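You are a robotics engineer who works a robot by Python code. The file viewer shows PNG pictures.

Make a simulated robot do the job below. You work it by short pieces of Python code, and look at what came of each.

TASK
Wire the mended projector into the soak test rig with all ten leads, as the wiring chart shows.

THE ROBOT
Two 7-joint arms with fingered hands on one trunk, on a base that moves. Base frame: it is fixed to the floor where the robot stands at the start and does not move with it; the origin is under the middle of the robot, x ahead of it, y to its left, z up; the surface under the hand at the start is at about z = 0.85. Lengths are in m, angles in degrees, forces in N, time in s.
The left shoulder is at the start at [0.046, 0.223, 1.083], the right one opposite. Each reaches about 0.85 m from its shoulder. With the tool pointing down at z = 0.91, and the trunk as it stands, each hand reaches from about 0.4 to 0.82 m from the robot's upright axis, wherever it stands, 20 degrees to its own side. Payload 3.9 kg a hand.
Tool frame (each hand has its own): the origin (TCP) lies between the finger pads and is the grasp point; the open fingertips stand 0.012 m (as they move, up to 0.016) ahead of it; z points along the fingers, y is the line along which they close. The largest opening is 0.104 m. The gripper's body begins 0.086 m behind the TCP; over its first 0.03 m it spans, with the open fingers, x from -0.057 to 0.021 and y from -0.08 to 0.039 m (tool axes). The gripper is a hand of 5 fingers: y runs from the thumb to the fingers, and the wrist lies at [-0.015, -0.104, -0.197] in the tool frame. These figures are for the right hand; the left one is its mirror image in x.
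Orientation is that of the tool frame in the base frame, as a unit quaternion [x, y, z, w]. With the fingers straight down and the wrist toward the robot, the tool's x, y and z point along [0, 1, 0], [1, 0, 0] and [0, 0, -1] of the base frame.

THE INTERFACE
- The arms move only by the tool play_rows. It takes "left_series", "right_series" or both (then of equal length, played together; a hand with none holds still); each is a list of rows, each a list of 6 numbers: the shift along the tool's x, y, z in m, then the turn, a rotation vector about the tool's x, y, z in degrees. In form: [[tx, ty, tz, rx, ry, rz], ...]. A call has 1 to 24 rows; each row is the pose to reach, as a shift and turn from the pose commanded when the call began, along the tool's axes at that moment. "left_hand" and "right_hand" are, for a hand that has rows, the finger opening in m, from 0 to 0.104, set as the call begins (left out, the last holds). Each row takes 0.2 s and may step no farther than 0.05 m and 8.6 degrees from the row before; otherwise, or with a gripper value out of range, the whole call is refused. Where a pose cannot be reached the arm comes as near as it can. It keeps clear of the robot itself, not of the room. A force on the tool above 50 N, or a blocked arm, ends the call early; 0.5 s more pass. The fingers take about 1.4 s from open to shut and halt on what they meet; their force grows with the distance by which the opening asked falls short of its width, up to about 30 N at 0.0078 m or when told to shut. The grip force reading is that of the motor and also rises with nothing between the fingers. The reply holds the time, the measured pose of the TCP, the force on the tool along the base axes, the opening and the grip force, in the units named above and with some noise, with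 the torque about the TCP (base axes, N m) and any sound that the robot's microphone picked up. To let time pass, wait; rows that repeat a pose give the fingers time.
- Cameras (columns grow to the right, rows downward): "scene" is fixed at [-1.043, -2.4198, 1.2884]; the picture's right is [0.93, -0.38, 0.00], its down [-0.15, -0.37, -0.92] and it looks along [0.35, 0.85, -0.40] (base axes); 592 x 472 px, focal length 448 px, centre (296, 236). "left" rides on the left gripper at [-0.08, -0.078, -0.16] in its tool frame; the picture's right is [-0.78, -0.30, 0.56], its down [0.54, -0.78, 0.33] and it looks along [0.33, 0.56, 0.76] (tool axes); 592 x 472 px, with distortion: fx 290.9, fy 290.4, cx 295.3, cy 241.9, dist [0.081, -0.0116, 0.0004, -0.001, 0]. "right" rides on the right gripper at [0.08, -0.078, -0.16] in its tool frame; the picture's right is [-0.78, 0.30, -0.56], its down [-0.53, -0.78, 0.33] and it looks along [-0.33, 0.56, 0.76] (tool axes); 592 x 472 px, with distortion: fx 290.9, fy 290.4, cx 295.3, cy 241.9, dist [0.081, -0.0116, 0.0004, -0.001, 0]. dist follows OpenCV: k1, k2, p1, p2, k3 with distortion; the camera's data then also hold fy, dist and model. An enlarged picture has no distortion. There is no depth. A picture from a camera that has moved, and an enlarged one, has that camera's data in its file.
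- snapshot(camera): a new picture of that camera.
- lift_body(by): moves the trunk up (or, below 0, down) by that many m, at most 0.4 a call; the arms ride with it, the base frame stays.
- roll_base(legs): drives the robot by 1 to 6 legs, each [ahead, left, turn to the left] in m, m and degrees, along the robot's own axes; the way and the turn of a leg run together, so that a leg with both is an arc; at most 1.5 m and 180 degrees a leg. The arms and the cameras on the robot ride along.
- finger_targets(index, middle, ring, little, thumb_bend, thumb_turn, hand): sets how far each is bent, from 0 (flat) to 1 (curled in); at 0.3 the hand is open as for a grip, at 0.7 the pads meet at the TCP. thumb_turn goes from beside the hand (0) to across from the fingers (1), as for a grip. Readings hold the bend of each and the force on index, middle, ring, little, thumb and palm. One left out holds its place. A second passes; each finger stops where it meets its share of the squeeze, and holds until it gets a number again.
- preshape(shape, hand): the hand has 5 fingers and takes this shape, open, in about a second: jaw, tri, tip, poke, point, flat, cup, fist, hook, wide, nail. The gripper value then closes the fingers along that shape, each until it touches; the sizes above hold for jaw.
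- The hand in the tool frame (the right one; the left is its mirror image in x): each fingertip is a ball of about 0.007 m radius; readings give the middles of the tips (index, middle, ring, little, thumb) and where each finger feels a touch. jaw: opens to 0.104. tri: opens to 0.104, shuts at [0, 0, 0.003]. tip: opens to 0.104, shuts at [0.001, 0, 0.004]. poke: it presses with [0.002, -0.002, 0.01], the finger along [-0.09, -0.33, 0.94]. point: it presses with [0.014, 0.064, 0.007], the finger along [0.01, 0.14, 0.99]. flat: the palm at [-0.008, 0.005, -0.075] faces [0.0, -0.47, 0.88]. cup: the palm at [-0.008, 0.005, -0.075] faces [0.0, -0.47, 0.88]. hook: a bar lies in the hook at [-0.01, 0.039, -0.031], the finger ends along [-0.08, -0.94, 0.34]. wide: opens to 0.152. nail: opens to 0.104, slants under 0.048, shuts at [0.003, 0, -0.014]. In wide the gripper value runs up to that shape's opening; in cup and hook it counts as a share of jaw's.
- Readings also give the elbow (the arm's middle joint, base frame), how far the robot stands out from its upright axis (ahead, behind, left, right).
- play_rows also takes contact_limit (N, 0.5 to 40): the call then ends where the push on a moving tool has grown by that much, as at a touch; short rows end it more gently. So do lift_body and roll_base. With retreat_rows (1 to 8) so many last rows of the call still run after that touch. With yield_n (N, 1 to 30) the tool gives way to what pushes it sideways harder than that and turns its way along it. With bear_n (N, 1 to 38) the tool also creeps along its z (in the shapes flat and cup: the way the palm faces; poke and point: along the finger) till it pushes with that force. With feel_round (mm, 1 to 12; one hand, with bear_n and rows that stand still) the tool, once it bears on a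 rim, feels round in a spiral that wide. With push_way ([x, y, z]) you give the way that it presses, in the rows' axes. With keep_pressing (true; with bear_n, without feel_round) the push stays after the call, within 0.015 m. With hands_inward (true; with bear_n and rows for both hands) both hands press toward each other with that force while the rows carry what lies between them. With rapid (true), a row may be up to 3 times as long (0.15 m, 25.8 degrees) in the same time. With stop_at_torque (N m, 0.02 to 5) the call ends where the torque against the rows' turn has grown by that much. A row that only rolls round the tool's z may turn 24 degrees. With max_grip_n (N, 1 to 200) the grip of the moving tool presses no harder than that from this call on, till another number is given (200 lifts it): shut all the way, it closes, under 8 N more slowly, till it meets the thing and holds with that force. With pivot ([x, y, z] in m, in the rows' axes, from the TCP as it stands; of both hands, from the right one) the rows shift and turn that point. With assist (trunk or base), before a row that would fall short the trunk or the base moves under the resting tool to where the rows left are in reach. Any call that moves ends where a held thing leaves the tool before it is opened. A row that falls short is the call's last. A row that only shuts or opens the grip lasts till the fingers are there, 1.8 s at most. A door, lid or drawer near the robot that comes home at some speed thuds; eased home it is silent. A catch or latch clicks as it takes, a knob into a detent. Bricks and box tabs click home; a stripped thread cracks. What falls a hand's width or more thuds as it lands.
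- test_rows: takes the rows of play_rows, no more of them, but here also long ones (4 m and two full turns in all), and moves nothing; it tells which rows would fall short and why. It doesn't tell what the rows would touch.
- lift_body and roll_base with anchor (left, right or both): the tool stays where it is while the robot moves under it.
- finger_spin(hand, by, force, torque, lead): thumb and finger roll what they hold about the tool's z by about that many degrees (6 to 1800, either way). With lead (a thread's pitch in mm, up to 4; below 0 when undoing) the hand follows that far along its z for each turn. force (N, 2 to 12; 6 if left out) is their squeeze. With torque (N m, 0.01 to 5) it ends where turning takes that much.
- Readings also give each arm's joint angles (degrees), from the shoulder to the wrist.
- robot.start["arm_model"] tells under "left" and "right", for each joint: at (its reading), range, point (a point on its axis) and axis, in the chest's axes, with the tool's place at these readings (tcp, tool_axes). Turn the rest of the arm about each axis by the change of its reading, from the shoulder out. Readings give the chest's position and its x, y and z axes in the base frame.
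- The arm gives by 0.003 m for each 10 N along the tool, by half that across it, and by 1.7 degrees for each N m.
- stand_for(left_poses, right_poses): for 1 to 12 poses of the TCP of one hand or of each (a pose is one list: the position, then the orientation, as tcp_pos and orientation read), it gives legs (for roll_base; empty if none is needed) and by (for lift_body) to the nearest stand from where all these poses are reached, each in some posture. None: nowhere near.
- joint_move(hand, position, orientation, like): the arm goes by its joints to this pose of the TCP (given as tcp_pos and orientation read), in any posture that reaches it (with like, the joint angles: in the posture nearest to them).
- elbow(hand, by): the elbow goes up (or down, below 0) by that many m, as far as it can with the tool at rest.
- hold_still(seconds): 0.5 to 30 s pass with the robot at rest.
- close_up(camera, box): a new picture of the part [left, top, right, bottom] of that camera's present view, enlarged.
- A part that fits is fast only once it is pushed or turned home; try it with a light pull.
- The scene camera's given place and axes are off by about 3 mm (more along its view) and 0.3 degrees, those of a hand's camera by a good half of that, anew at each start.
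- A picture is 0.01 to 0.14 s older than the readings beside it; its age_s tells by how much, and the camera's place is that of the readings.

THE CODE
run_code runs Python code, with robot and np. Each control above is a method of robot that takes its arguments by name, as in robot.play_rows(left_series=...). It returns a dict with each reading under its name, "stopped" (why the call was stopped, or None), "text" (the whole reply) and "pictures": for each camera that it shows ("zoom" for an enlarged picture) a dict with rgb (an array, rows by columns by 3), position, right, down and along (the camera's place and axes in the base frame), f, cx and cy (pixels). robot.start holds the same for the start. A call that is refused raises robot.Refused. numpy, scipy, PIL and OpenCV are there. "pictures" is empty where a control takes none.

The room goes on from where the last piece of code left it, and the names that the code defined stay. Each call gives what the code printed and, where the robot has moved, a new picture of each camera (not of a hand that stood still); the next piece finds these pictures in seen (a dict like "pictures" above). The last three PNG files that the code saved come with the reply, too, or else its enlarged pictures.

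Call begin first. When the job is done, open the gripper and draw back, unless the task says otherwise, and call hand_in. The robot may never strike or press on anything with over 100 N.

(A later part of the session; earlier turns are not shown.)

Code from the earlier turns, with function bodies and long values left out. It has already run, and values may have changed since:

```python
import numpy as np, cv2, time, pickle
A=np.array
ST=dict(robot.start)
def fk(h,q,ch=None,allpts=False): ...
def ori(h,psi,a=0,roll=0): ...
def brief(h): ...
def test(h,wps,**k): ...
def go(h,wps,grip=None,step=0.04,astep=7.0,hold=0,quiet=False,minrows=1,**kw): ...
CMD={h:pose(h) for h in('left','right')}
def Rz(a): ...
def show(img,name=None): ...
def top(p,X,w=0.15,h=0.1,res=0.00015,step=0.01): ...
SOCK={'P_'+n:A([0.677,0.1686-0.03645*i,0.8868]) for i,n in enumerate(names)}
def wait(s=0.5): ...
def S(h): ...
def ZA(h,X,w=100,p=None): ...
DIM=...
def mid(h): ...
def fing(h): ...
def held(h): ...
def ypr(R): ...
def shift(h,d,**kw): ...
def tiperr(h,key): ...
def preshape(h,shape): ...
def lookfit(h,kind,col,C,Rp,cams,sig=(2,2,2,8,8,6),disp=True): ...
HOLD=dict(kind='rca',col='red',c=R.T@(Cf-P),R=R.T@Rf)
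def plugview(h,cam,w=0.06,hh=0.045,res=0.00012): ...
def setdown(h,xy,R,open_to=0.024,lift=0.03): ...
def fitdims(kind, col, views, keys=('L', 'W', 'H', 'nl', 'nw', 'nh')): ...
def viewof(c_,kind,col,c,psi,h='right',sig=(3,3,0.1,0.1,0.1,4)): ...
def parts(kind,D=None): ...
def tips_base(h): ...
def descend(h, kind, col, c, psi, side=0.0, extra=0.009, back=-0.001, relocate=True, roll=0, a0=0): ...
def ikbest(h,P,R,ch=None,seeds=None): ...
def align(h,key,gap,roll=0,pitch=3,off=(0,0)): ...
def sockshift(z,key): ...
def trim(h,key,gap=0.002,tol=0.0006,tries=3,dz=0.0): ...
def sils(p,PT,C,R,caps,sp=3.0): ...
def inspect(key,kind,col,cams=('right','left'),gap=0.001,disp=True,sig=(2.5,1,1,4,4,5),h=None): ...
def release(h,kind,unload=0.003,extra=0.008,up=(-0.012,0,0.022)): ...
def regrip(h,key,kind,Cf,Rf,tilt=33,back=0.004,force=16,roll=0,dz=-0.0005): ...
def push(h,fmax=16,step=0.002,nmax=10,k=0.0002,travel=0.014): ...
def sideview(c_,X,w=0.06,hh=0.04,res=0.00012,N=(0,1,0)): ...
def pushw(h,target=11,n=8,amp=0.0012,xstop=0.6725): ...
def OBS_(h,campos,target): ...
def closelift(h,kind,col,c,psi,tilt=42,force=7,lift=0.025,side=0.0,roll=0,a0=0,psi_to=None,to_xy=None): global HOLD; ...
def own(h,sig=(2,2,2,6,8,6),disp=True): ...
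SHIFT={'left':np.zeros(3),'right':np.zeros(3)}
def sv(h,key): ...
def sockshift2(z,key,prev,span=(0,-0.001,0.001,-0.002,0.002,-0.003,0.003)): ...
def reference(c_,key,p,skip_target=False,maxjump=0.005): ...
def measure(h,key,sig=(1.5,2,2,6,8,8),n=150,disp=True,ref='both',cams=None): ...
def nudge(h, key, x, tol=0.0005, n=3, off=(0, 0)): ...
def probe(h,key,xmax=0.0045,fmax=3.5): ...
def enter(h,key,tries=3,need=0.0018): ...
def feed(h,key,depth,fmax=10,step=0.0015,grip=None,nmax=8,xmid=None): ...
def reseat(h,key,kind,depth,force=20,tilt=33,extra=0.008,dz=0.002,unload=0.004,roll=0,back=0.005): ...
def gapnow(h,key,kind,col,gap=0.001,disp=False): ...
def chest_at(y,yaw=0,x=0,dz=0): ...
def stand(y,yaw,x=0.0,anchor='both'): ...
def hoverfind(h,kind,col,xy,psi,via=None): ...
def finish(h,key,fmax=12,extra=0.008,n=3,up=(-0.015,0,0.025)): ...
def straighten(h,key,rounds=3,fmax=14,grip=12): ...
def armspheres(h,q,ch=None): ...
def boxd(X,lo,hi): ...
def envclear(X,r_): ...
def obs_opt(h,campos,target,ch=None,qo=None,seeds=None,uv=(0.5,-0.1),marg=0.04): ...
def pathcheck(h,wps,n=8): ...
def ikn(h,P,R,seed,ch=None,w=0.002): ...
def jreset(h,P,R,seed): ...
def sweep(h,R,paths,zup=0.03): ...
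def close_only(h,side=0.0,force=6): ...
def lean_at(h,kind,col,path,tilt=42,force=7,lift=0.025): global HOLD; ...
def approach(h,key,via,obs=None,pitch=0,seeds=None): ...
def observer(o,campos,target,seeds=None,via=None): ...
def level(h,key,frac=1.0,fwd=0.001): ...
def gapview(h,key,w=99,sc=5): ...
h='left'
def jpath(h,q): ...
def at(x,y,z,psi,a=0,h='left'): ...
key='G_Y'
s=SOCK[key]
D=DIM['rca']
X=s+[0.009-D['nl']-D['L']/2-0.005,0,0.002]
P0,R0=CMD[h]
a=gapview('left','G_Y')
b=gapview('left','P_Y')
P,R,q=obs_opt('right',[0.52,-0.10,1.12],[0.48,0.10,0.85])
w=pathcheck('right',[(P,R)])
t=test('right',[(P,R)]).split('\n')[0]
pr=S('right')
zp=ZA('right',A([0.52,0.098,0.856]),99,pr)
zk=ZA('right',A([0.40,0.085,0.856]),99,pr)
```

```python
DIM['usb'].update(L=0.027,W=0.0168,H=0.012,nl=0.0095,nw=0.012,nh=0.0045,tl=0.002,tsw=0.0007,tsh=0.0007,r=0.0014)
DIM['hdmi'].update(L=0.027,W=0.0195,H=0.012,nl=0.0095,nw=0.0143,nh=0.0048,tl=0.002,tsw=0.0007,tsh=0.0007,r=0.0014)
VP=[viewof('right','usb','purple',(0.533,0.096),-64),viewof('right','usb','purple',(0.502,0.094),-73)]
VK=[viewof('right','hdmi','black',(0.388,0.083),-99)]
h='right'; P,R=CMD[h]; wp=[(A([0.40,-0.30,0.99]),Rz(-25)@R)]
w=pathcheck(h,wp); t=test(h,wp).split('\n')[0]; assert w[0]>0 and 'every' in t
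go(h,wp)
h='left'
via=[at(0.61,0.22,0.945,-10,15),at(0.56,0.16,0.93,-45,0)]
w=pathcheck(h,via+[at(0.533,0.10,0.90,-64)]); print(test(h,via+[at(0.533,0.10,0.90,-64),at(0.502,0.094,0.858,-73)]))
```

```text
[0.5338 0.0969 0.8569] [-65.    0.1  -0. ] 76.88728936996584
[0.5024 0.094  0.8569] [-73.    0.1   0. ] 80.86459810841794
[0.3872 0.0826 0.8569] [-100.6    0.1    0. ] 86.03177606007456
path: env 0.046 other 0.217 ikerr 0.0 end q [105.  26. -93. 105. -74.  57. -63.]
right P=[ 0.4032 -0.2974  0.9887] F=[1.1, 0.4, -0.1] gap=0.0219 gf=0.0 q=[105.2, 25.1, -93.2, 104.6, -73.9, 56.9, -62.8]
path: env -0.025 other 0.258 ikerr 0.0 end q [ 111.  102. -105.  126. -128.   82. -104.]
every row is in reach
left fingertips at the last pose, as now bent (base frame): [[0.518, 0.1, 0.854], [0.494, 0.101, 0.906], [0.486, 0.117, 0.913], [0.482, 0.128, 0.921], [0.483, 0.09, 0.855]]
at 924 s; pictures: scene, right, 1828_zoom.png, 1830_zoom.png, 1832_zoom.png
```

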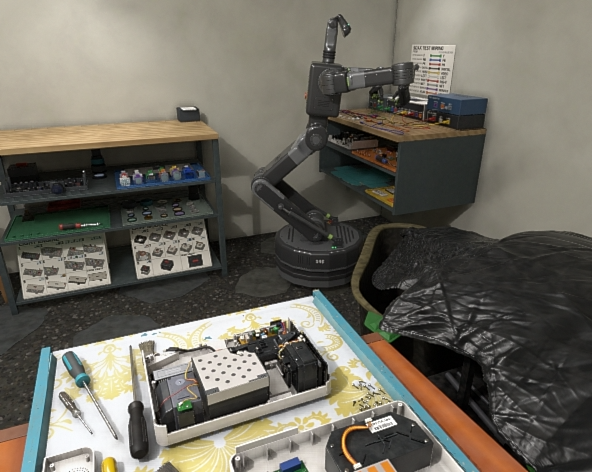

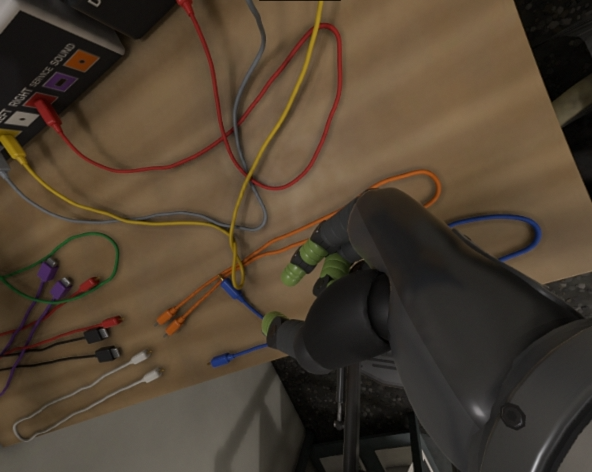

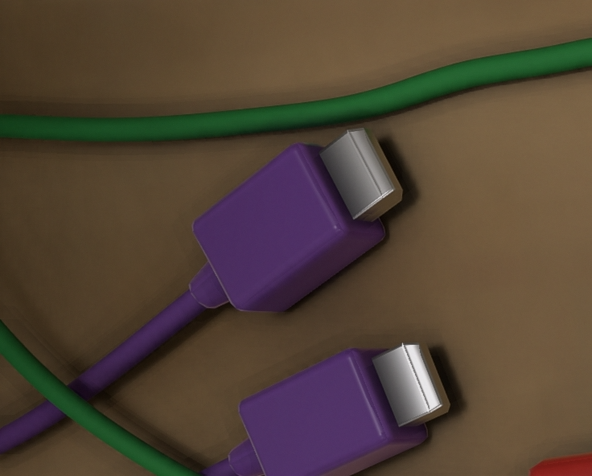

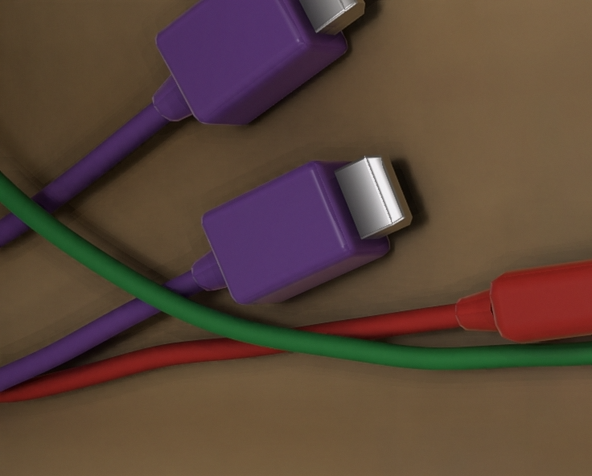

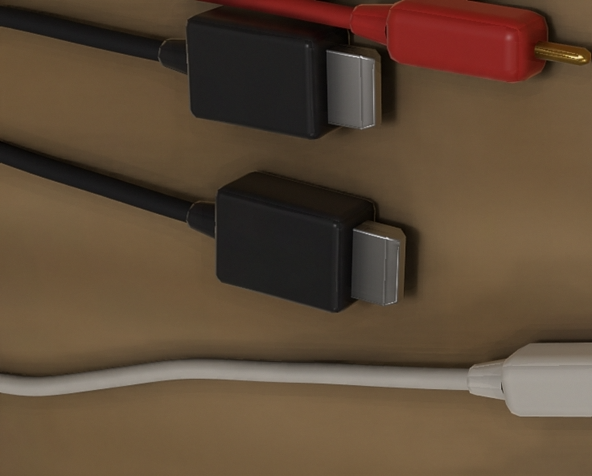

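```python
go(h,via+[at(0.52,0.115,0.90,-68)],grip=0.026,hold=1); wait(); print(ST['left_elbow'])
VP+=[viewof('left','usb','purple',(0.534,0.097),-65,h='left'),viewof('left','usb','purple',(0.502,0.094),-73,h='left')]
fitdims('usb','purple',VP)
```

```text
left P=[0.5189 0.1164 0.9005] F=[0.6, 0.2, 0.0] gap=0.0268 gf=0.1 q=[107.8, 108.0, -100.3, 127.9, -127.0, 78.5, -111.8]
[0.1843, 0.2824, 1.0831]
[0.5332 0.0946 0.857 ] [-65.3   0.    0. ] 61.013027307422995
[0.5019 0.0917 0.857 ] [-73.7   0.   -0. ] 58.447132841376394
usb {'L': np.float64(26.84), 'W': np.float64(16.28), 'H': np.float64(11.67), 'nl': np.float64(9.18), 'nw': np.float64(11.74), 'nh': np.float64(4.33)} [ 0.13 -0.22 -0.41  0.22 -0.17 -0.12 -0.28  0.1  -0.04 -0.22 -0.11  0.55] 374.87555675079767
at 928 s; pictures: scene, left, v0145.png
```

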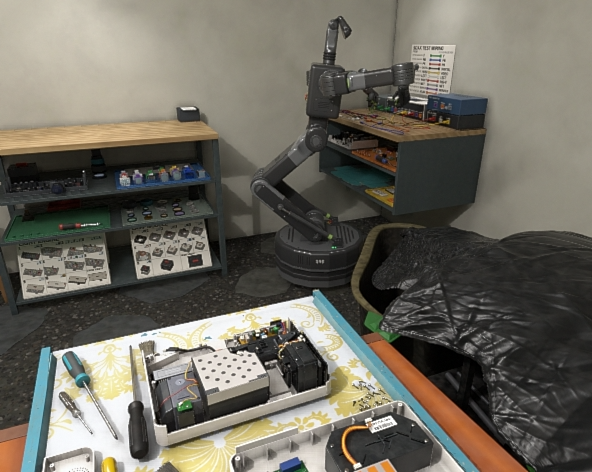

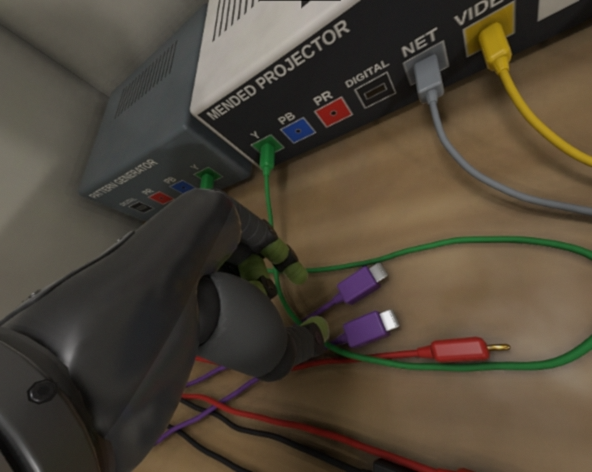

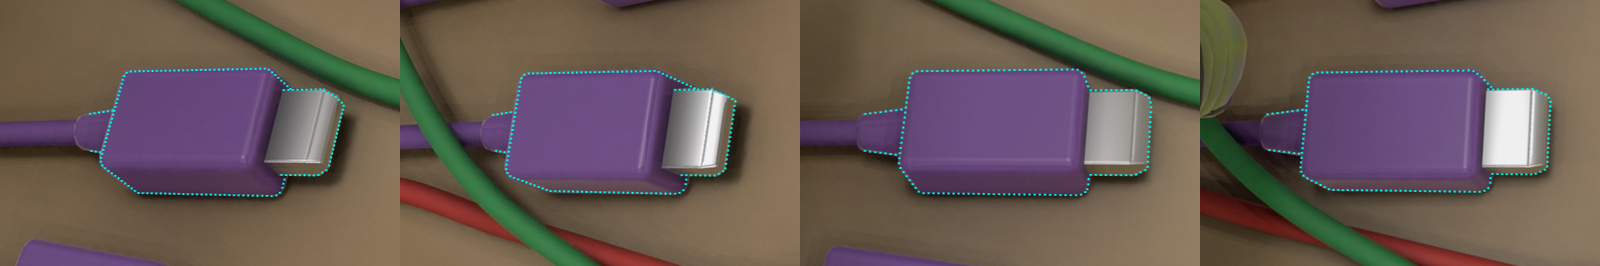

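```python
DIM['usb'].update(L=0.027,W=0.0164,H=0.012,nl=0.0091,nw=0.0119,nh=0.0044)
c,psi,ok=descend(h,'usb','purple',A([0.5332,0.0946]),-65.3,side=0.001,extra=0.004,back=0.003); print(ok); fing(h); wait()
show(ZA(h,c,110)['rgb'])
```

```text
plug at [0.5339 0.0963 0.8569] [-65.2   0.1   0.3] 58.5
down: index z 0.8572 thumb z 0.8590 None xy err [-0.0241  1.4646]
True
tips tool [-0.0008  0.0174  0.0045] [ 0.0004 -0.0182  0.0027] base [0.55   0.1049 0.8572] [0.5172 0.091  0.859 ]
touch None ff [0.1, 0.0, 0.0, 0.0, 0.1, 0.1] gap 0.0216 F [-0.5, 0.8, 2.0]
at 932 s; pictures: scene, left, v0146.png
```

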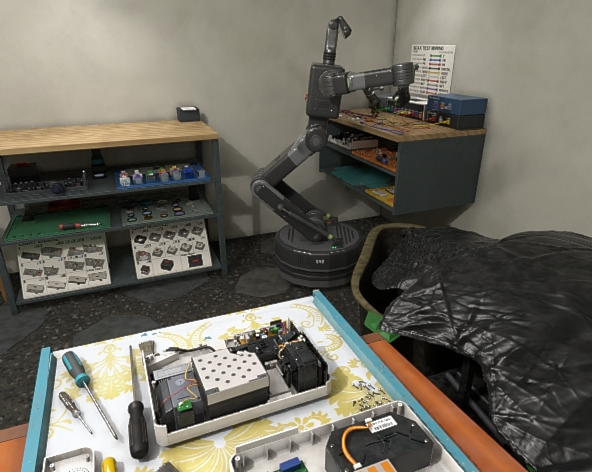

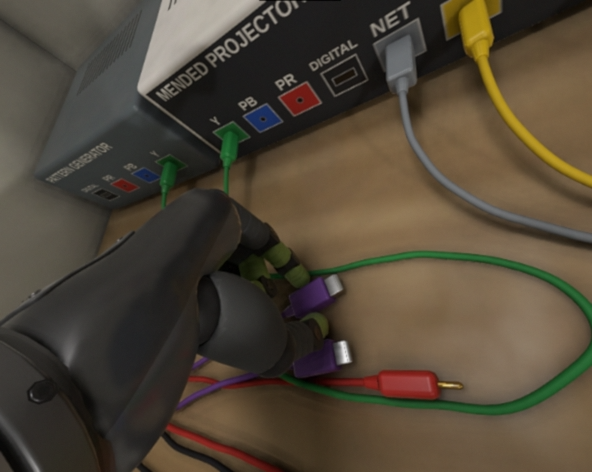

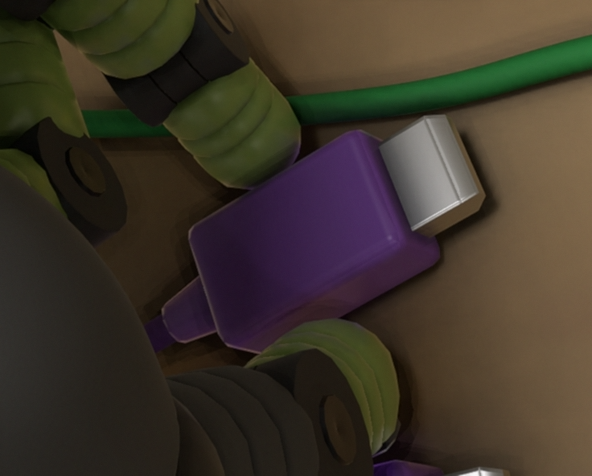

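```python
close_only(h,side=0.001,force=6)
for (y,yaw) in [(-0.23,-24),(-0.24,-32),(-0.245,-42)]:
    ch=chest_at(y,yaw); print(y,yaw)
    for nm,(P,R) in [('patch0',at(0.62,-0.18,0.858,0)),('patch42',at(0.62,-0.18,0.858,0,42)),('PS',at(0.655,-0.1255,0.884,0,30)),('MS',at(0.655,-0.2915,0.961,0,30))]:
        q,e=ikn(h,P,R,[105,45,-105,85,-100,100,-10],ch); print('  ',nm,q.round(0),round(e,1),fk(h,q,ch,True)[2][3].round(3))
```

```text
tips tool [-0.0014  0.013   0.0036] [ 0.0001 -0.0147  0.0025] base [0.5449 0.1015 0.8595] [0.5191 0.0912 0.8606]
touch [[-0.0012, 0.0086, 0.0046], None, None, None, [0.0, -0.0086, 0.0034]] ff [3.6, 0.0, 0.0, 0.0, 3.6, 0.1] gap 0.014 F [0.3, 1.1, 1.0]
tips tool [-0.0014  0.013   0.0036] [ 0.0001 -0.0147  0.0025] base [0.5437 0.1019 0.8838] [0.5179 0.0916 0.8849]
touch [[-0.0004, 0.008, 0.0039], None, None, None, [-0.0001, -0.0086, 0.0036]] ff [5.0, 0.0, 0.0, 0.0, 5.0, 0.1] gap 0.0128 F [-0.4, 0.9, -0.6]
-0.23 -24
   patch0 [ 101.   28. -109.   69.  -97.  110.  -28.] 0.0 [ 0.452 -0.03   1.124]
   patch42 [ 100.   33. -116.   99. -124.  108.   16.] 0.0 [ 0.451 -0.006  1.116]
   PS [ 106.   41. -114.   93. -118.  103.   -5.] 0.0 [0.441 0.042 1.14 ]
   MS [ 109.   13. -110.   66. -108.  110.  -10.] 0.0 [ 0.436 -0.114  1.17 ]
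-0.24 -32
   patch0 [ 103.   43. -110.   81.  -96.  111.  -23.] 0.0 [ 0.474 -0.019  1.127]
   patch42 [ 101.   46. -117.  108. -126.  111.   19.] 0.0 [ 0.472 -0.005  1.115]
   PS [ 107.   56. -115.  102. -120.  106.   -3.] 0.0 [0.456 0.049 1.134]
   MS [ 111.   28. -111.   79. -107.  113.   -4.] 0.0 [ 0.468 -0.105  1.174]
-0.245 -42
   patch0 [ 105.   61. -111.   92.  -98.  112.  -19.] 0.0 [ 0.493 -0.01   1.124]
   patch42 [ 103.   62. -120.  117. -127.  113.   22.] 0.0 [ 0.492 -0.005  1.114]
   PS [ 107.   74. -113.  111. -124.  111.   -3.] 0.0 [0.466 0.057 1.116]
   MS [ 118.   43. -119.   91. -103.  113.    2.] 0.0 [ 0.495 -0.102  1.19 ]
at 935 s; pictures: scene, left
```

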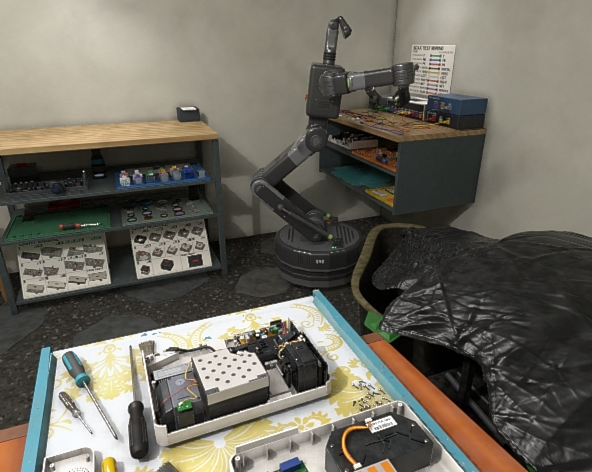

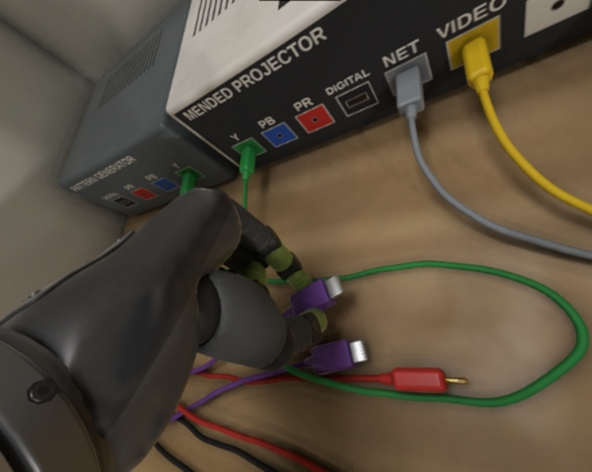

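```python
P,R,q=obs_opt('right',[0.57,-0.53,1.02],SOCK['P_SERVICE']+[-0.02,0,0],qo=A([100,33,-116,99,-124,108,16.]),seeds=[[85.6, 15, -86.7, 90.0, -64.6, 42.7, -57.4]])
w=pathcheck('right',[(P,R)]); t=test('right',[(P,R)]).split('\n')[0]; assert 'every' in t and w[0]>0 and w[1]>0.02
go('right',[(P,R)],hold=1); print(ST['right_elbow'])
for p in [(0.54,0.03,0.895,-72),(0.55,-0.05,0.90,-72),(0.57,-0.12,0.90,-55)]:
    wp=[at(*p)]; t=test(h,wp).split('\n')[0]; assert 'every' in t,t
    go(h,wp,step=0.015,astep=4,quiet=True,hold=1,grip=0.0,max_grip_n=7); print(ST[h+'_force'],ST[h+'_finger forces'],ST[h+'_finger_gap'],ST[h+'_joint angles'])
wait()
```

```text
q [ 98.  15. -95.  63. -51.  81. -41.] cam [ 0.5722 -0.5378  1.0246] img [0.75 0.55] clear 0.025 other 0.040 tcp [ 0.4991 -0.385   0.9277]
path: env 0.025 other 0.263 ikerr 0.0 end q [ 99.  15. -97.  63. -49.  80. -42.]
right P=[ 0.5021 -0.3807  0.9275] F=[0.4, 0.3, -0.2] gap=0.0219 gf=0.0 q=[98.7, 14.3, -96.6, 62.8, -49.6, 80.3, -41.8]
[0.2151, -0.6349, 1.1166]
[-0.3, 0.8, -0.4] [6.4, 0.0, 0.1, 0.1, 6.4, 0.0] 0.0129 [104.0, 93.5, -98.7, 128.2, -127.0, 81.7, -100.7]
[0.4, -0.1, -0.4] [6.4, 0.1, 0.0, 0.0, 6.4, 0.0] 0.0129 [104.8, 77.9, -100.2, 126.7, -126.3, 88.4, -88.2]
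[-0.2, 0.0, 1.1] [6.5, 0.0, 0.0, 0.0, 6.4, 0.0] 0.0129 [102.2, 57.9, -98.3, 116.0, -121.7, 102.4, -65.8]
at 943 s; pictures: scene, right, left
```

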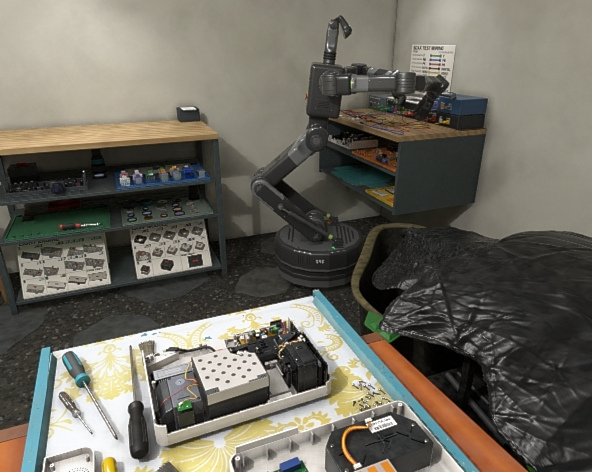

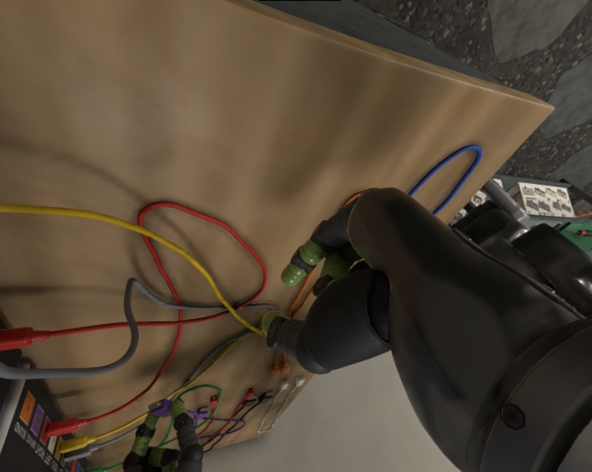

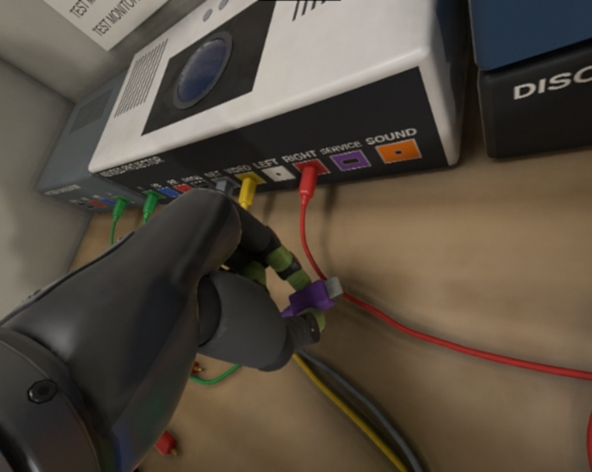

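```python
lean_at(h,'usb','purple',[((0.595,-0.16,0.89),-25),((0.615,-0.175,0.88),0)],tilt=44,force=9); wait(); own(h); print(brief(h))
```

```text
left P=[ 0.6132 -0.1747  0.871 ] F=[0.2, 0.7, 0.3] gap=0.0132 gf=6.8 q=[108.7, 28.7, -118.9, 74.5, -88.4, 105.0, -25.8]
tips tool [-0.0004  0.0129  0.0043] [-0.0002 -0.0141  0.0023] base [ 0.6137 -0.1618  0.8667] [ 0.6133 -0.1888  0.8687]
touch [[-0.0004, 0.0094, 0.0037], None, None, None, [-0.0009, -0.0078, 0.0035]] ff [7.0, 0.0, 0.0, 0.0, 6.6, 0.0] gap 0.0132 F [0.2, 0.7, 0.3]
down (array([ 0.6134, -0.1607,  0.8581]), array([ 0.612 , -0.188 ,  0.8589]))
after lean F [0.0, 0.2, -0.2] [3.5, 0.0, 0.0, 0.0, 3.5, 0.0]
tips tool [-0.0007  0.0129  0.004 ] [ 0.     -0.0143  0.0024] base [ 0.6141 -0.1614  0.8885] [ 0.6125 -0.1886  0.8892]
touch [[0.0, 0.0097, 0.0045], None, None, None, [-0.0012, -0.0075, 0.0031]] ff [8.4, 0.0, 0.0, 0.0, 8.2, 0.1] gap 0.0121 F [-0.1, 0.6, 0.5]
in hand: pinch in plug frame mm [-1.7  1.3  3.5] ypr [-5.5 12.   2.9] rel tilt 31.7 70.9
left P=[ 0.6108 -0.1739  0.8888] F=[-0.5, -0.3, -0.1] gap=0.0121 gf=9.0 q=[111.2, 29.8, -127.2, 103.8, -116.2, 103.2, 22.6]
at 955 s; pictures: scene, left, v0147.png
```

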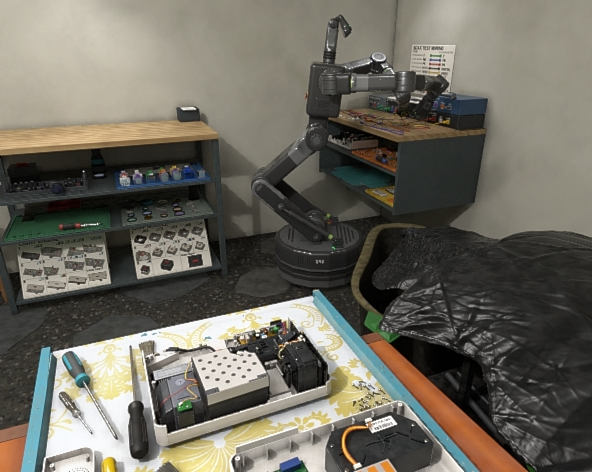

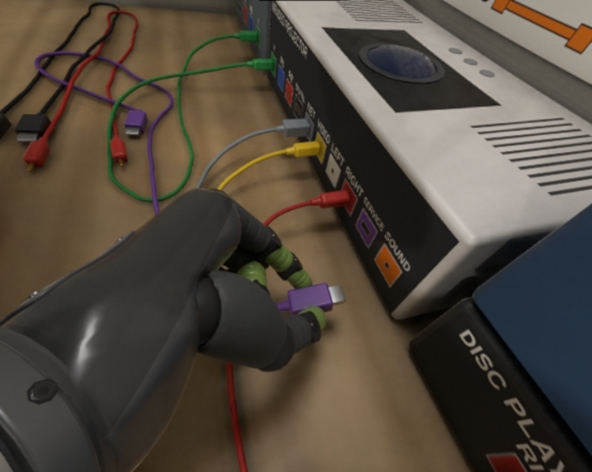

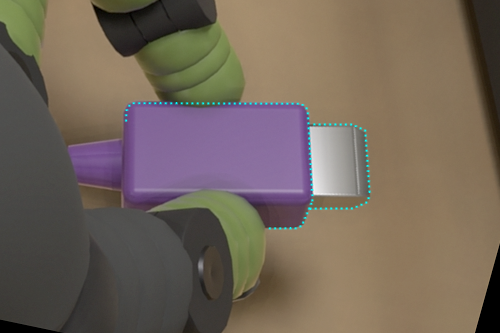

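```python
key='P_SERVICE'
approach(h,key,via=[(SOCK[key]+[-0.03,-0.015,0.004],0)],obs=None)
a=S('right'); show(ZA('right',SOCK[key]+[-0.02,0,0],120,a)['rgb'])
```

```text
left P=[ 0.6362 -0.1245  0.8891] F=[-0.6, 0.7, 0.0] gap=0.0121 gf=8.5 q=[113.0, 37.6, -125.3, 96.2, -108.7, 99.4, 6.8]
tips tool [-0.0007  0.0129  0.004 ] [ 0.     -0.0143  0.0024] base [ 0.6376 -0.1115  0.8857] [ 0.6389 -0.1387  0.8875]
touch [[-0.0005, 0.0088, 0.0042], None, None, None, [-0.0007, -0.0078, 0.0038]] ff [8.3, 0.0, 0.0, 0.0, 8.3, 0.0] gap 0.0121 F [-0.6, 0.7, 0.0]
tip-sock [-18.7    0.08  -0.05] ypr [ 2.3 -0.3 -3. ] score 106 moved [ 2.2 -0.4 -0.7] shifts [[-0.1, -0.7, -0.3], [0.2, -1.3, -3.5]]
servo err mm [ 1.76  0.49 -0.93] F [0.0, -0.5, 0.7]
tip-sock [-7.52  0.29 -0.06] ypr [-0.6  0.9  0.2] score 99 moved [-0.2  0.   0.4] shifts [[1.7, -0.1, 0.4], [0.2, -1.3, -3.5]]
at 961 s; pictures: scene, left, v0148.png, v0149.png
```

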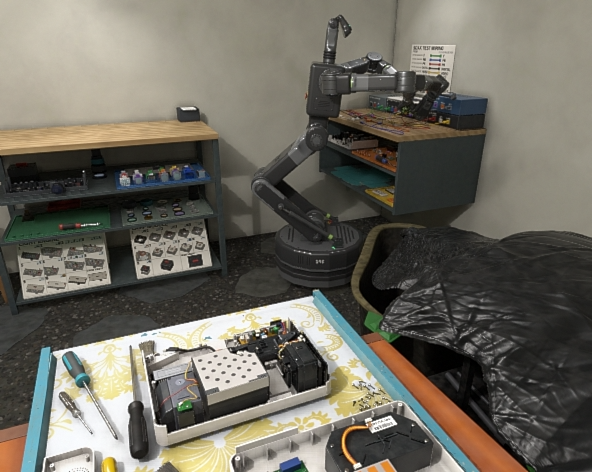

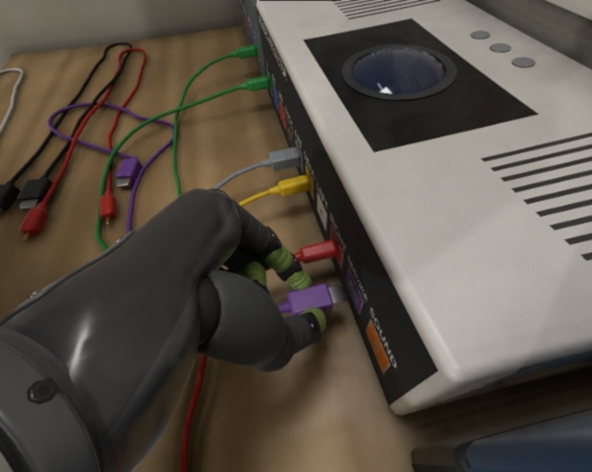

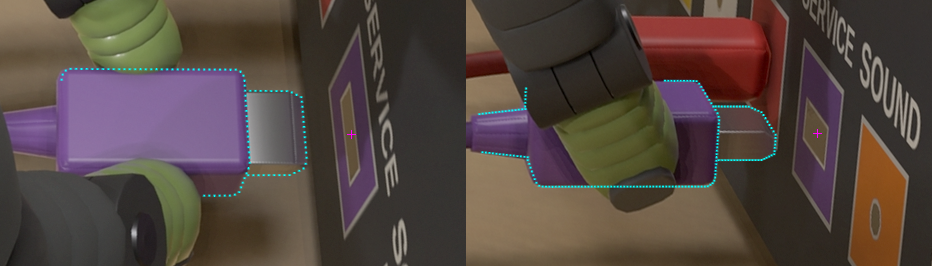

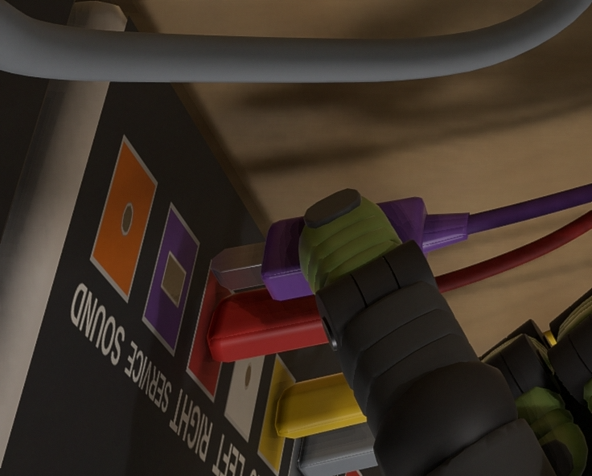

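```python
ok=enter(h,key,tries=1,need=0.001); print(ok)
```

```text
tip-sock [-4.61 -0.12 -1.1 ] ypr [-0.5  0.5  0.6] score 93 moved [-0.4  1.3 -1. ] shifts [[1.4, -1.3, -0.2], [0.3, -1.3, -3.6]]
  probe [ 0.2 -1.  -0.9] F [-0.1  0.3 -0.2]
  probe [ 0.6 -0.7 -0.6] F [-2.1  0.6  0.4]
  probe [ 1.5 -0.9  1.2] F [-4.   1.1  1.1]
tip-sock [ 0.45 -2.27  0.66] ypr [-4.3 -0.1  2.7] score 93 moved [-1.   0.1 -0.3] shifts [[1.8, -1.4, -0.1], [0.2, -1.3, -3.5]]
False
at 967 s; pictures: scene, left, v0150.png
```

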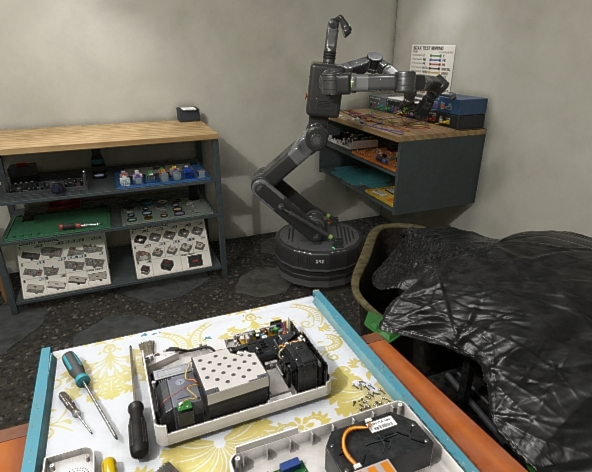

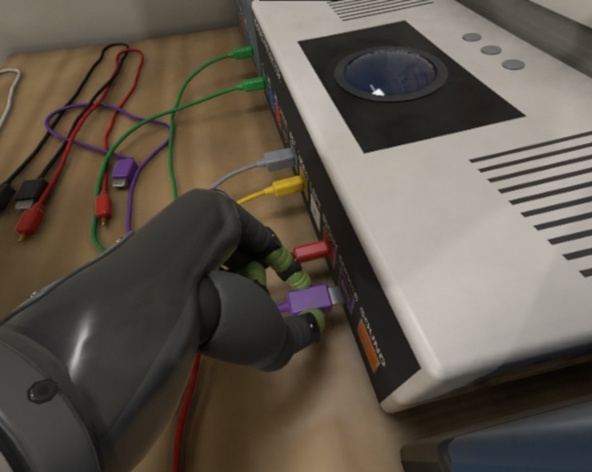

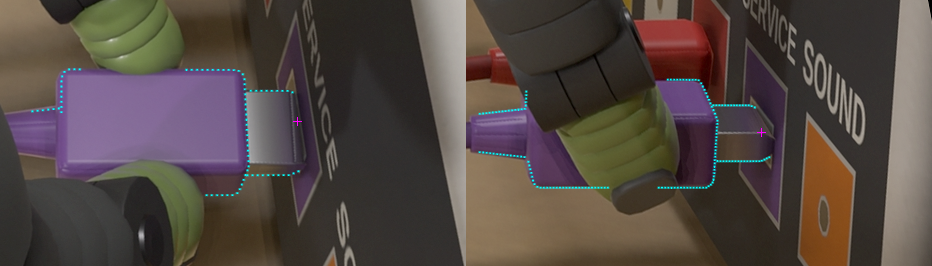

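```python
def visual_enter(h,key,tol=0.0006,n=6,gap=0.0018,fmax=4.0,realign=True,need=0.0012):
    sg=(1.2,1.2,1.2,2.5,2.5,2.5)
    measure(h,key,sig=(1.5,1.5,1.5,3,3,3),disp=False,n=130)
    y,p,r=ypr(held(h)[1]); rect=HOLD['kind'] not in('rca','jack')
    if realign and (abs(y)>2.5 or abs(p)>3 or (rect and abs(r)>2)):
        align(h,key,0.004,roll=0 if rect else None,pitch=0); measure(h,key,sig=sg,disp=False,n=130)
    for i in range(n):
        e=tiperr(h,key)
        if np.abs(e[1:]).max()<tol and e[0]>-gap-0.0012: break
        d=A([-gap,0,0])-e; d[1:]*=0.8
        shift(h,d,hold=2,quiet=True); measure(h,key,sig=sg,disp=False,n=110)
    for i in range(6):
        shift(h,[0.0015,0,0],hold=2,quiet=True); F=A(ST[h+'_force']); e=tiperr(h,key); print('  probe',(e*1000).round(1),'F',F)
        if -F[0]>fmax or e[0]>0.0045: break
    measure(h,key,sig=(1.5,1.2,1.2,3,3,3),disp=True); e=tiperr(h,key)
    return e[0]>need and np.abs(e[1:]).max()<0.0016
print(visual_enter(h,key))
```

```text
tip-sock [-3.02 -2.81  0.91] ypr [-2.4  0.5  1.5] score 99 moved [ 0.5 -1.2  1.4] shifts [[1.4, -0.9, 0.0], [0.2, -1.3, -3.6]]
tip-sock [-1.03  1.17  0.45] ypr [0.1 0.9 0.2] score 96 moved [ 1.3  0.1 -2.1] shifts [[1.3, -1.7, -0.4], [0.3, -1.3, -3.6]]
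tip-sock [-1.43  0.1  -0.2 ] ypr [0.4 0.8 0.2] score 91 moved [0.3 0.7 1.3] shifts [[0.7, -0.8, 0.0], [0.3, -1.3, -3.6]]
  probe [ 0.8 -0.6  0.6] F [-0.9 -0.2  0. ]
  probe [ 1.6  0.6 -0.5] F [-1.5  0.7 -0.3]
  probe [2.7 0.6 0.1] F [-3.   0.5 -0.5]
  probe [ 3.9 -0.2 -0.9] F [-3.8  1.4  0.8]
  probe [ 4.8  1.5 -0.5] F [-5.9  1.  -0.2]
tip-sock [ 2.33 -0.58 -0.15] ypr [-2.6  1.2  0. ] score 92 moved [-2.5 -1.1  0.1] shifts [[0.6, -0.6, 0.2], [0.2, -1.3, -3.6]]
True
at 972 s; pictures: scene, left, v0151.png
```

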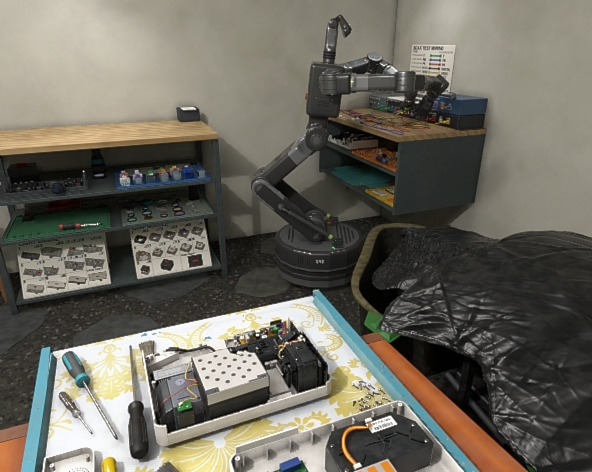

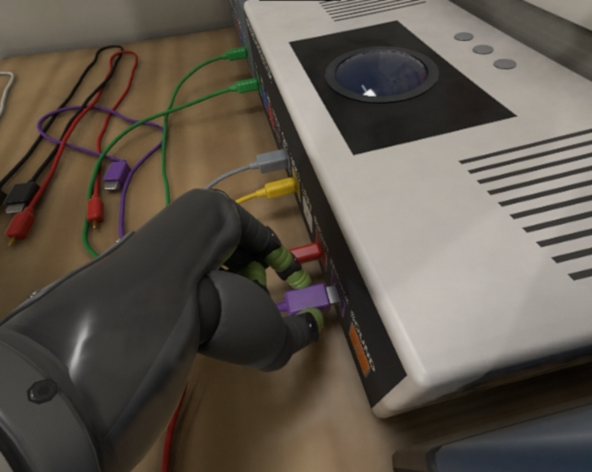

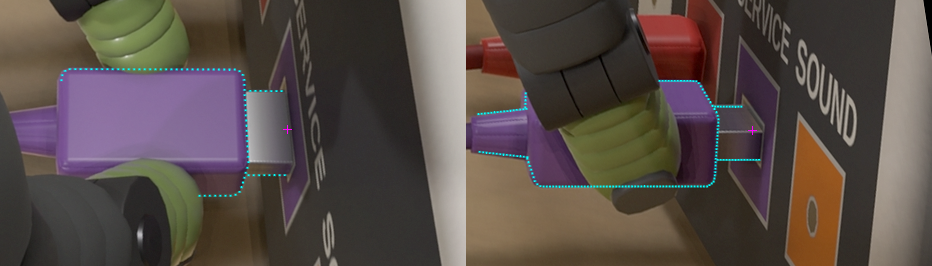

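```python
feed(h,key,0.0115,grip=14,fmax=11.5); measure(h,key,sig=(2,1,1,3,3,3),disp=False)
ok=straighten(h,key,rounds=2,fmax=15,grip=16); print(ok); show(HOLD['img'])
```

```text
feed [ 3.8 -1.8  0. ] F [-6.2  1.3  1.4] ff 13.4 [] 
  feed [ 5.1 -1.5 -0.4] F [-7.4  2.3  1.3] ff 13.3 [] 
  feed [ 5.7 -1.1  0.8] F [-9.   1.4  1.3] ff 13.3 [] 
  feed [ 5.1 -0.8  0.9] F [-11.5   0.5   0.8] ff 13.0 [] 
  feed [ 7.7 -1.1 -0.8] F [-10.2  -0.1   0.5] ff 13.0 [] 
  feed [ 8.  -1.2 -1.1] F [-11.   -0.2   0.4] ff 12.5 [] 
  feed [ 8.9 -2.4  0.7] F [-14.6  -2.   -0.9] ff 12.2 [] 
tip-sock [ 8.41 -0.46  0.65] ypr [-2.6 -0.8 -4.2] score 66 moved [-0.5  1.9  0.6] shifts [[1.1, -0.7, 0.2], [0.2, -1.5, -4.1]]
True
at 978 s; pictures: scene, left, v0152.png
```

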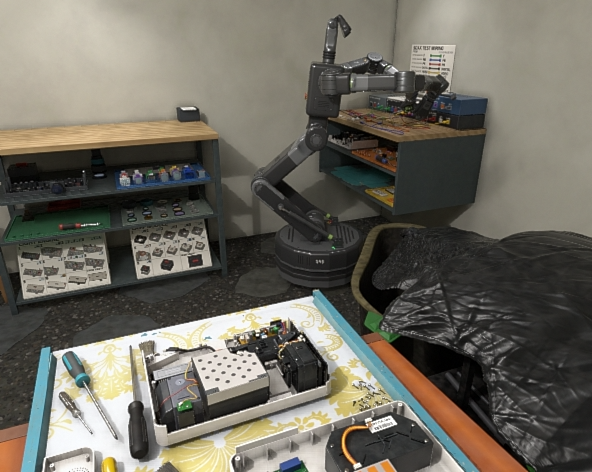

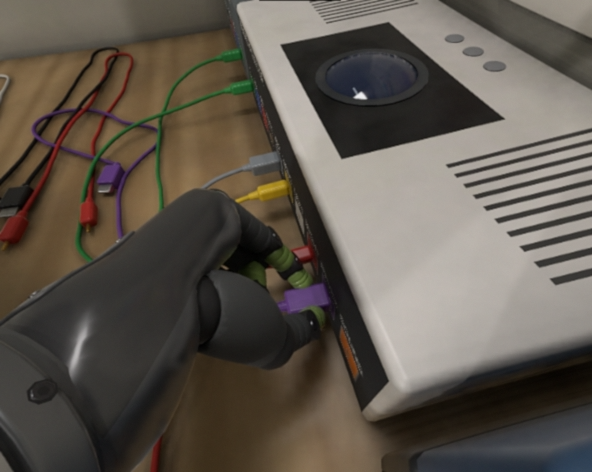

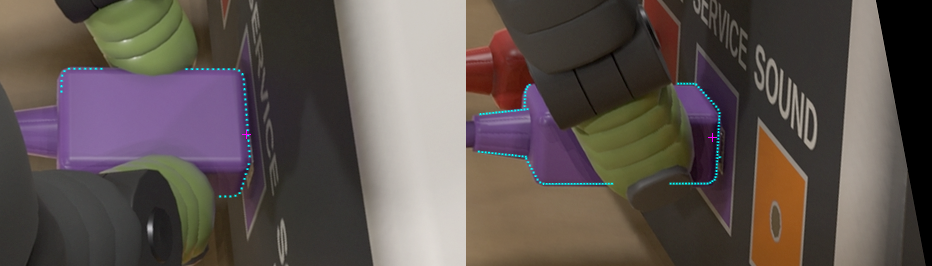

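```python
shift(h,[-0.0005,-0.001,0],hold=2,quiet=True); print(ST[h+'_force'])
finish(h,key,fmax=13)
go(h,[(A([0.655,-0.11,0.93]),ori(h,0,21))],astep=4,quiet=True,hold=1); wait()
show(np.hstack([gapview('left',k,sc=3) for k in ('P_SERVICE','P_RIGHT','P_VIDEO')]))
```

```text
[-12.2, -1.1, 0.7]
  press [-14.9, -0.7, -1.1]
F before opening [-4.3, -1.6, -1.3]
P_SERVICE front-sock mm [-0.54  0.25  0.26] [-0.1 -0.2 -5.8] 159 shifts [[0.6, -0.9, 0.1], [1.6, -1.1, -2.0]]
P_SERVICE cam [ 0.6726 -0.1842  1.1051] px/mm in crop 22.9
P_RIGHT cam [ 0.6726 -0.1842  1.1051] px/mm in crop 21.7
P_VIDEO cam [ 0.6726 -0.1842  1.1051] px/mm in crop 18.7
at 985 s; pictures: scene, left, v0153.png, v0154.png
```

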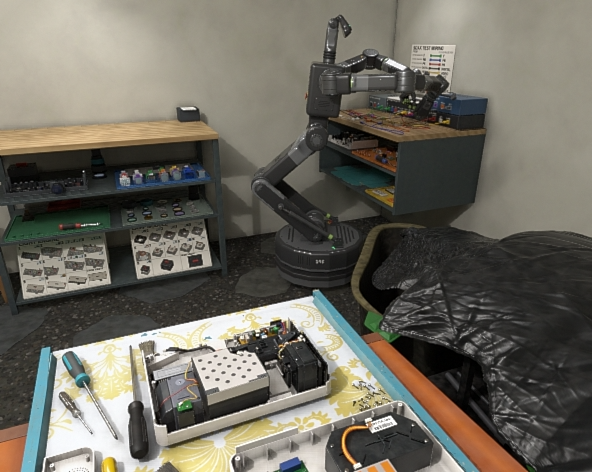

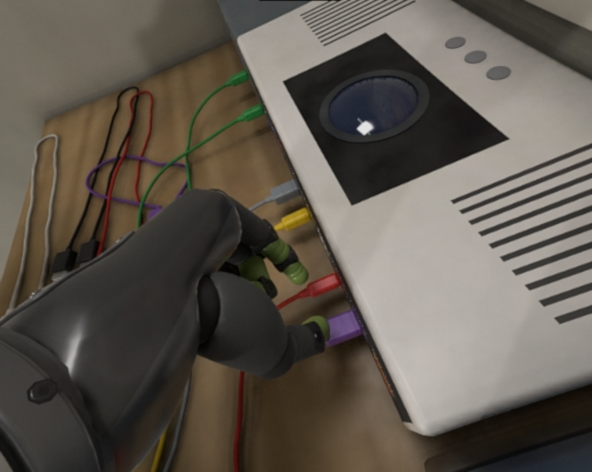

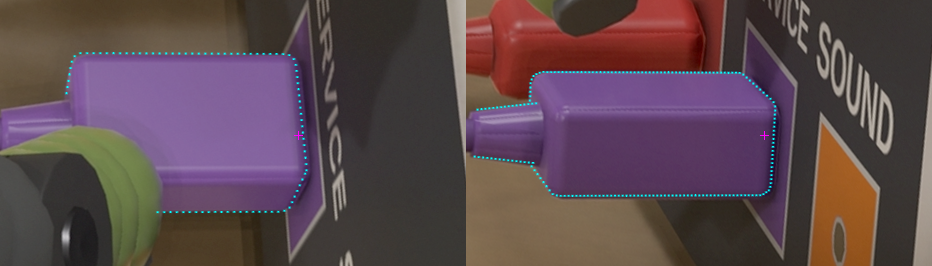

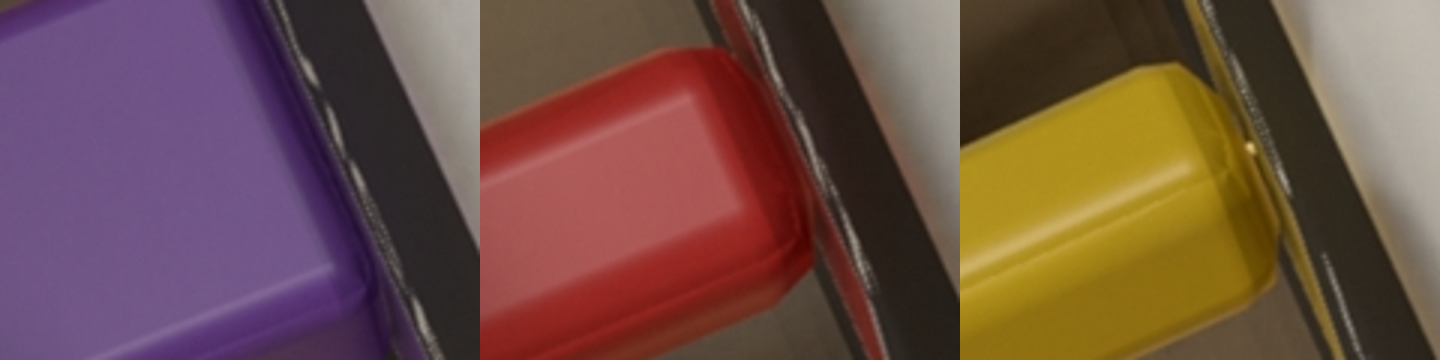

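```python
def repress(h,key,kind,fmax=12,tilt=30,extra=0.008,force=18,above=0.04):
    s=SOCK[key]; D=DIM[kind]; X=s+[-0.0005-D['L']/2-0.005,0,0.002]-SHIFT[h]*[1,1,0]; R=ori(h,0,tilt)
    P0,R0=CMD[h]; wp=[(X+[0,0,above]-R@mid(h),R),(X+[0,0,0.015]-R@mid(h),R)]
    t=test(h,wp).split('\n')[0]; assert 'every' in t,t
    go(h,wp,quiet=True,hold=1,astep=4,step=0.02,grip=D['W']+extra)
    reseat(h,key,kind,D['nl']-0.0005,force=force,tilt=tilt,unload=0,extra=extra)
    push(h,fmax=fmax,step=0.002,nmax=8)
    release(h,kind,unload=0.005,extra=extra)
repress('left','P_VIDEO','rca')
go(h,[(A([0.655,0.0,0.93]),ori(h,0,21))],astep=4,quiet=True,hold=1); wait()
show(np.hstack([gapview('left',k,sc=3) for k in ('P_VIDEO','P_NET')]))
```

```text
regrip err [ 0.1  0.6 -0.3] F [-0.6, -1.0, 1.1]
  F [-0.4, -0.1, 0.6] ff [17.7, 0.0, 0.0, 0.1, 17.4, 0.0] gap 0.0056
dx 0.6 mid [ 0.6647 -0.0123  0.8847] F [-2.8 -0.1  0. ] ff 17.9 [] 
dx 0.7 mid [ 0.6648 -0.0129  0.8843] F [-5.9  0.3  0.4] ff 18.1 [] 
dx 1.0 mid [ 0.665  -0.0122  0.8842] F [-9.3  0.3  1. ] ff 18.0 [] 
dx 1.5 mid [ 0.6655 -0.0109  0.8834] F [-13.2   0.3   0.9] ff 17.6 [] 
F before opening [-5.8, -0.1, 1.0]
P_VIDEO cam [ 0.6737 -0.0766  1.1067] px/mm in crop 22.6
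P_NET cam [ 0.6737 -0.0766  1.1067] px/mm in crop 21.4
at 1001 s; pictures: scene, left, v0155.png
```

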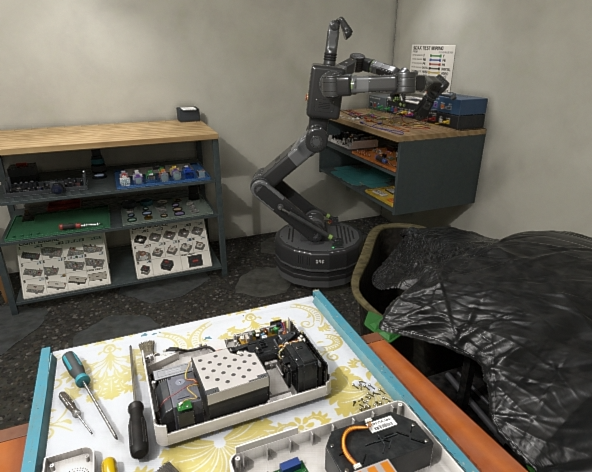

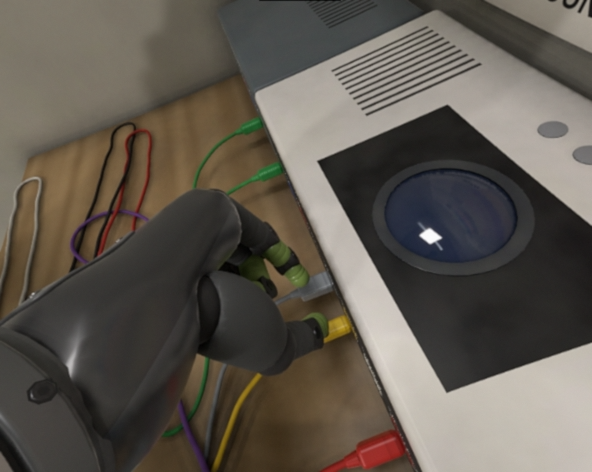

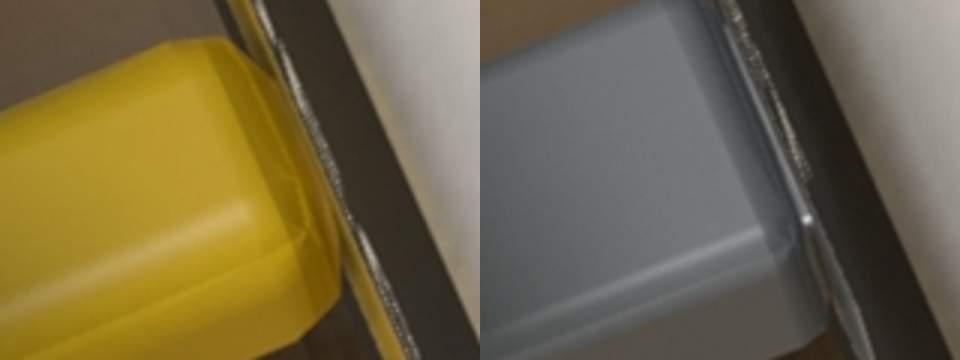

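```python
repress('left','P_NET','net',fmax=13)
go(h,[(A([0.655,0.035,0.93]),ori(h,0,21))],astep=4,quiet=True,hold=1); wait()
show(np.hstack([gapview('left',k,sc=3) for k in ('P_VIDEO','P_NET')]))
```

```text
regrip err [ 0.1 -0.4 -0.1] F [0.4, 1.2, 0.8]
  F [-0.2, 1.8, 0.5] ff [17.7, 0.1, 0.0, 0.0, 16.1, 0.0] gap 0.0087
dx 0.6 mid [0.6653 0.0241 0.8848] F [-2.9  0.9  0.1] ff 17.3 [] 
dx 0.1 mid [0.6648 0.023  0.8862] F [-6.6  1.3  0.6] ff 17.9 [] 
dx 1.3 mid [0.6651 0.0235 0.8866] F [-9.8  1.9 -0.3] ff 18.0 [] 
dx 1.8 mid [0.6656 0.0236 0.8867] F [-14.    0.3   0.1] ff 17.5 [] 
F before opening [-6.5, 1.9, 0.4]
P_VIDEO cam [ 0.6751 -0.0406  1.1059] px/mm in crop 23.6
P_NET cam [ 0.6751 -0.0406  1.1059] px/mm in crop 22.7
at 1019 s; pictures: scene, left, v0156.png
```

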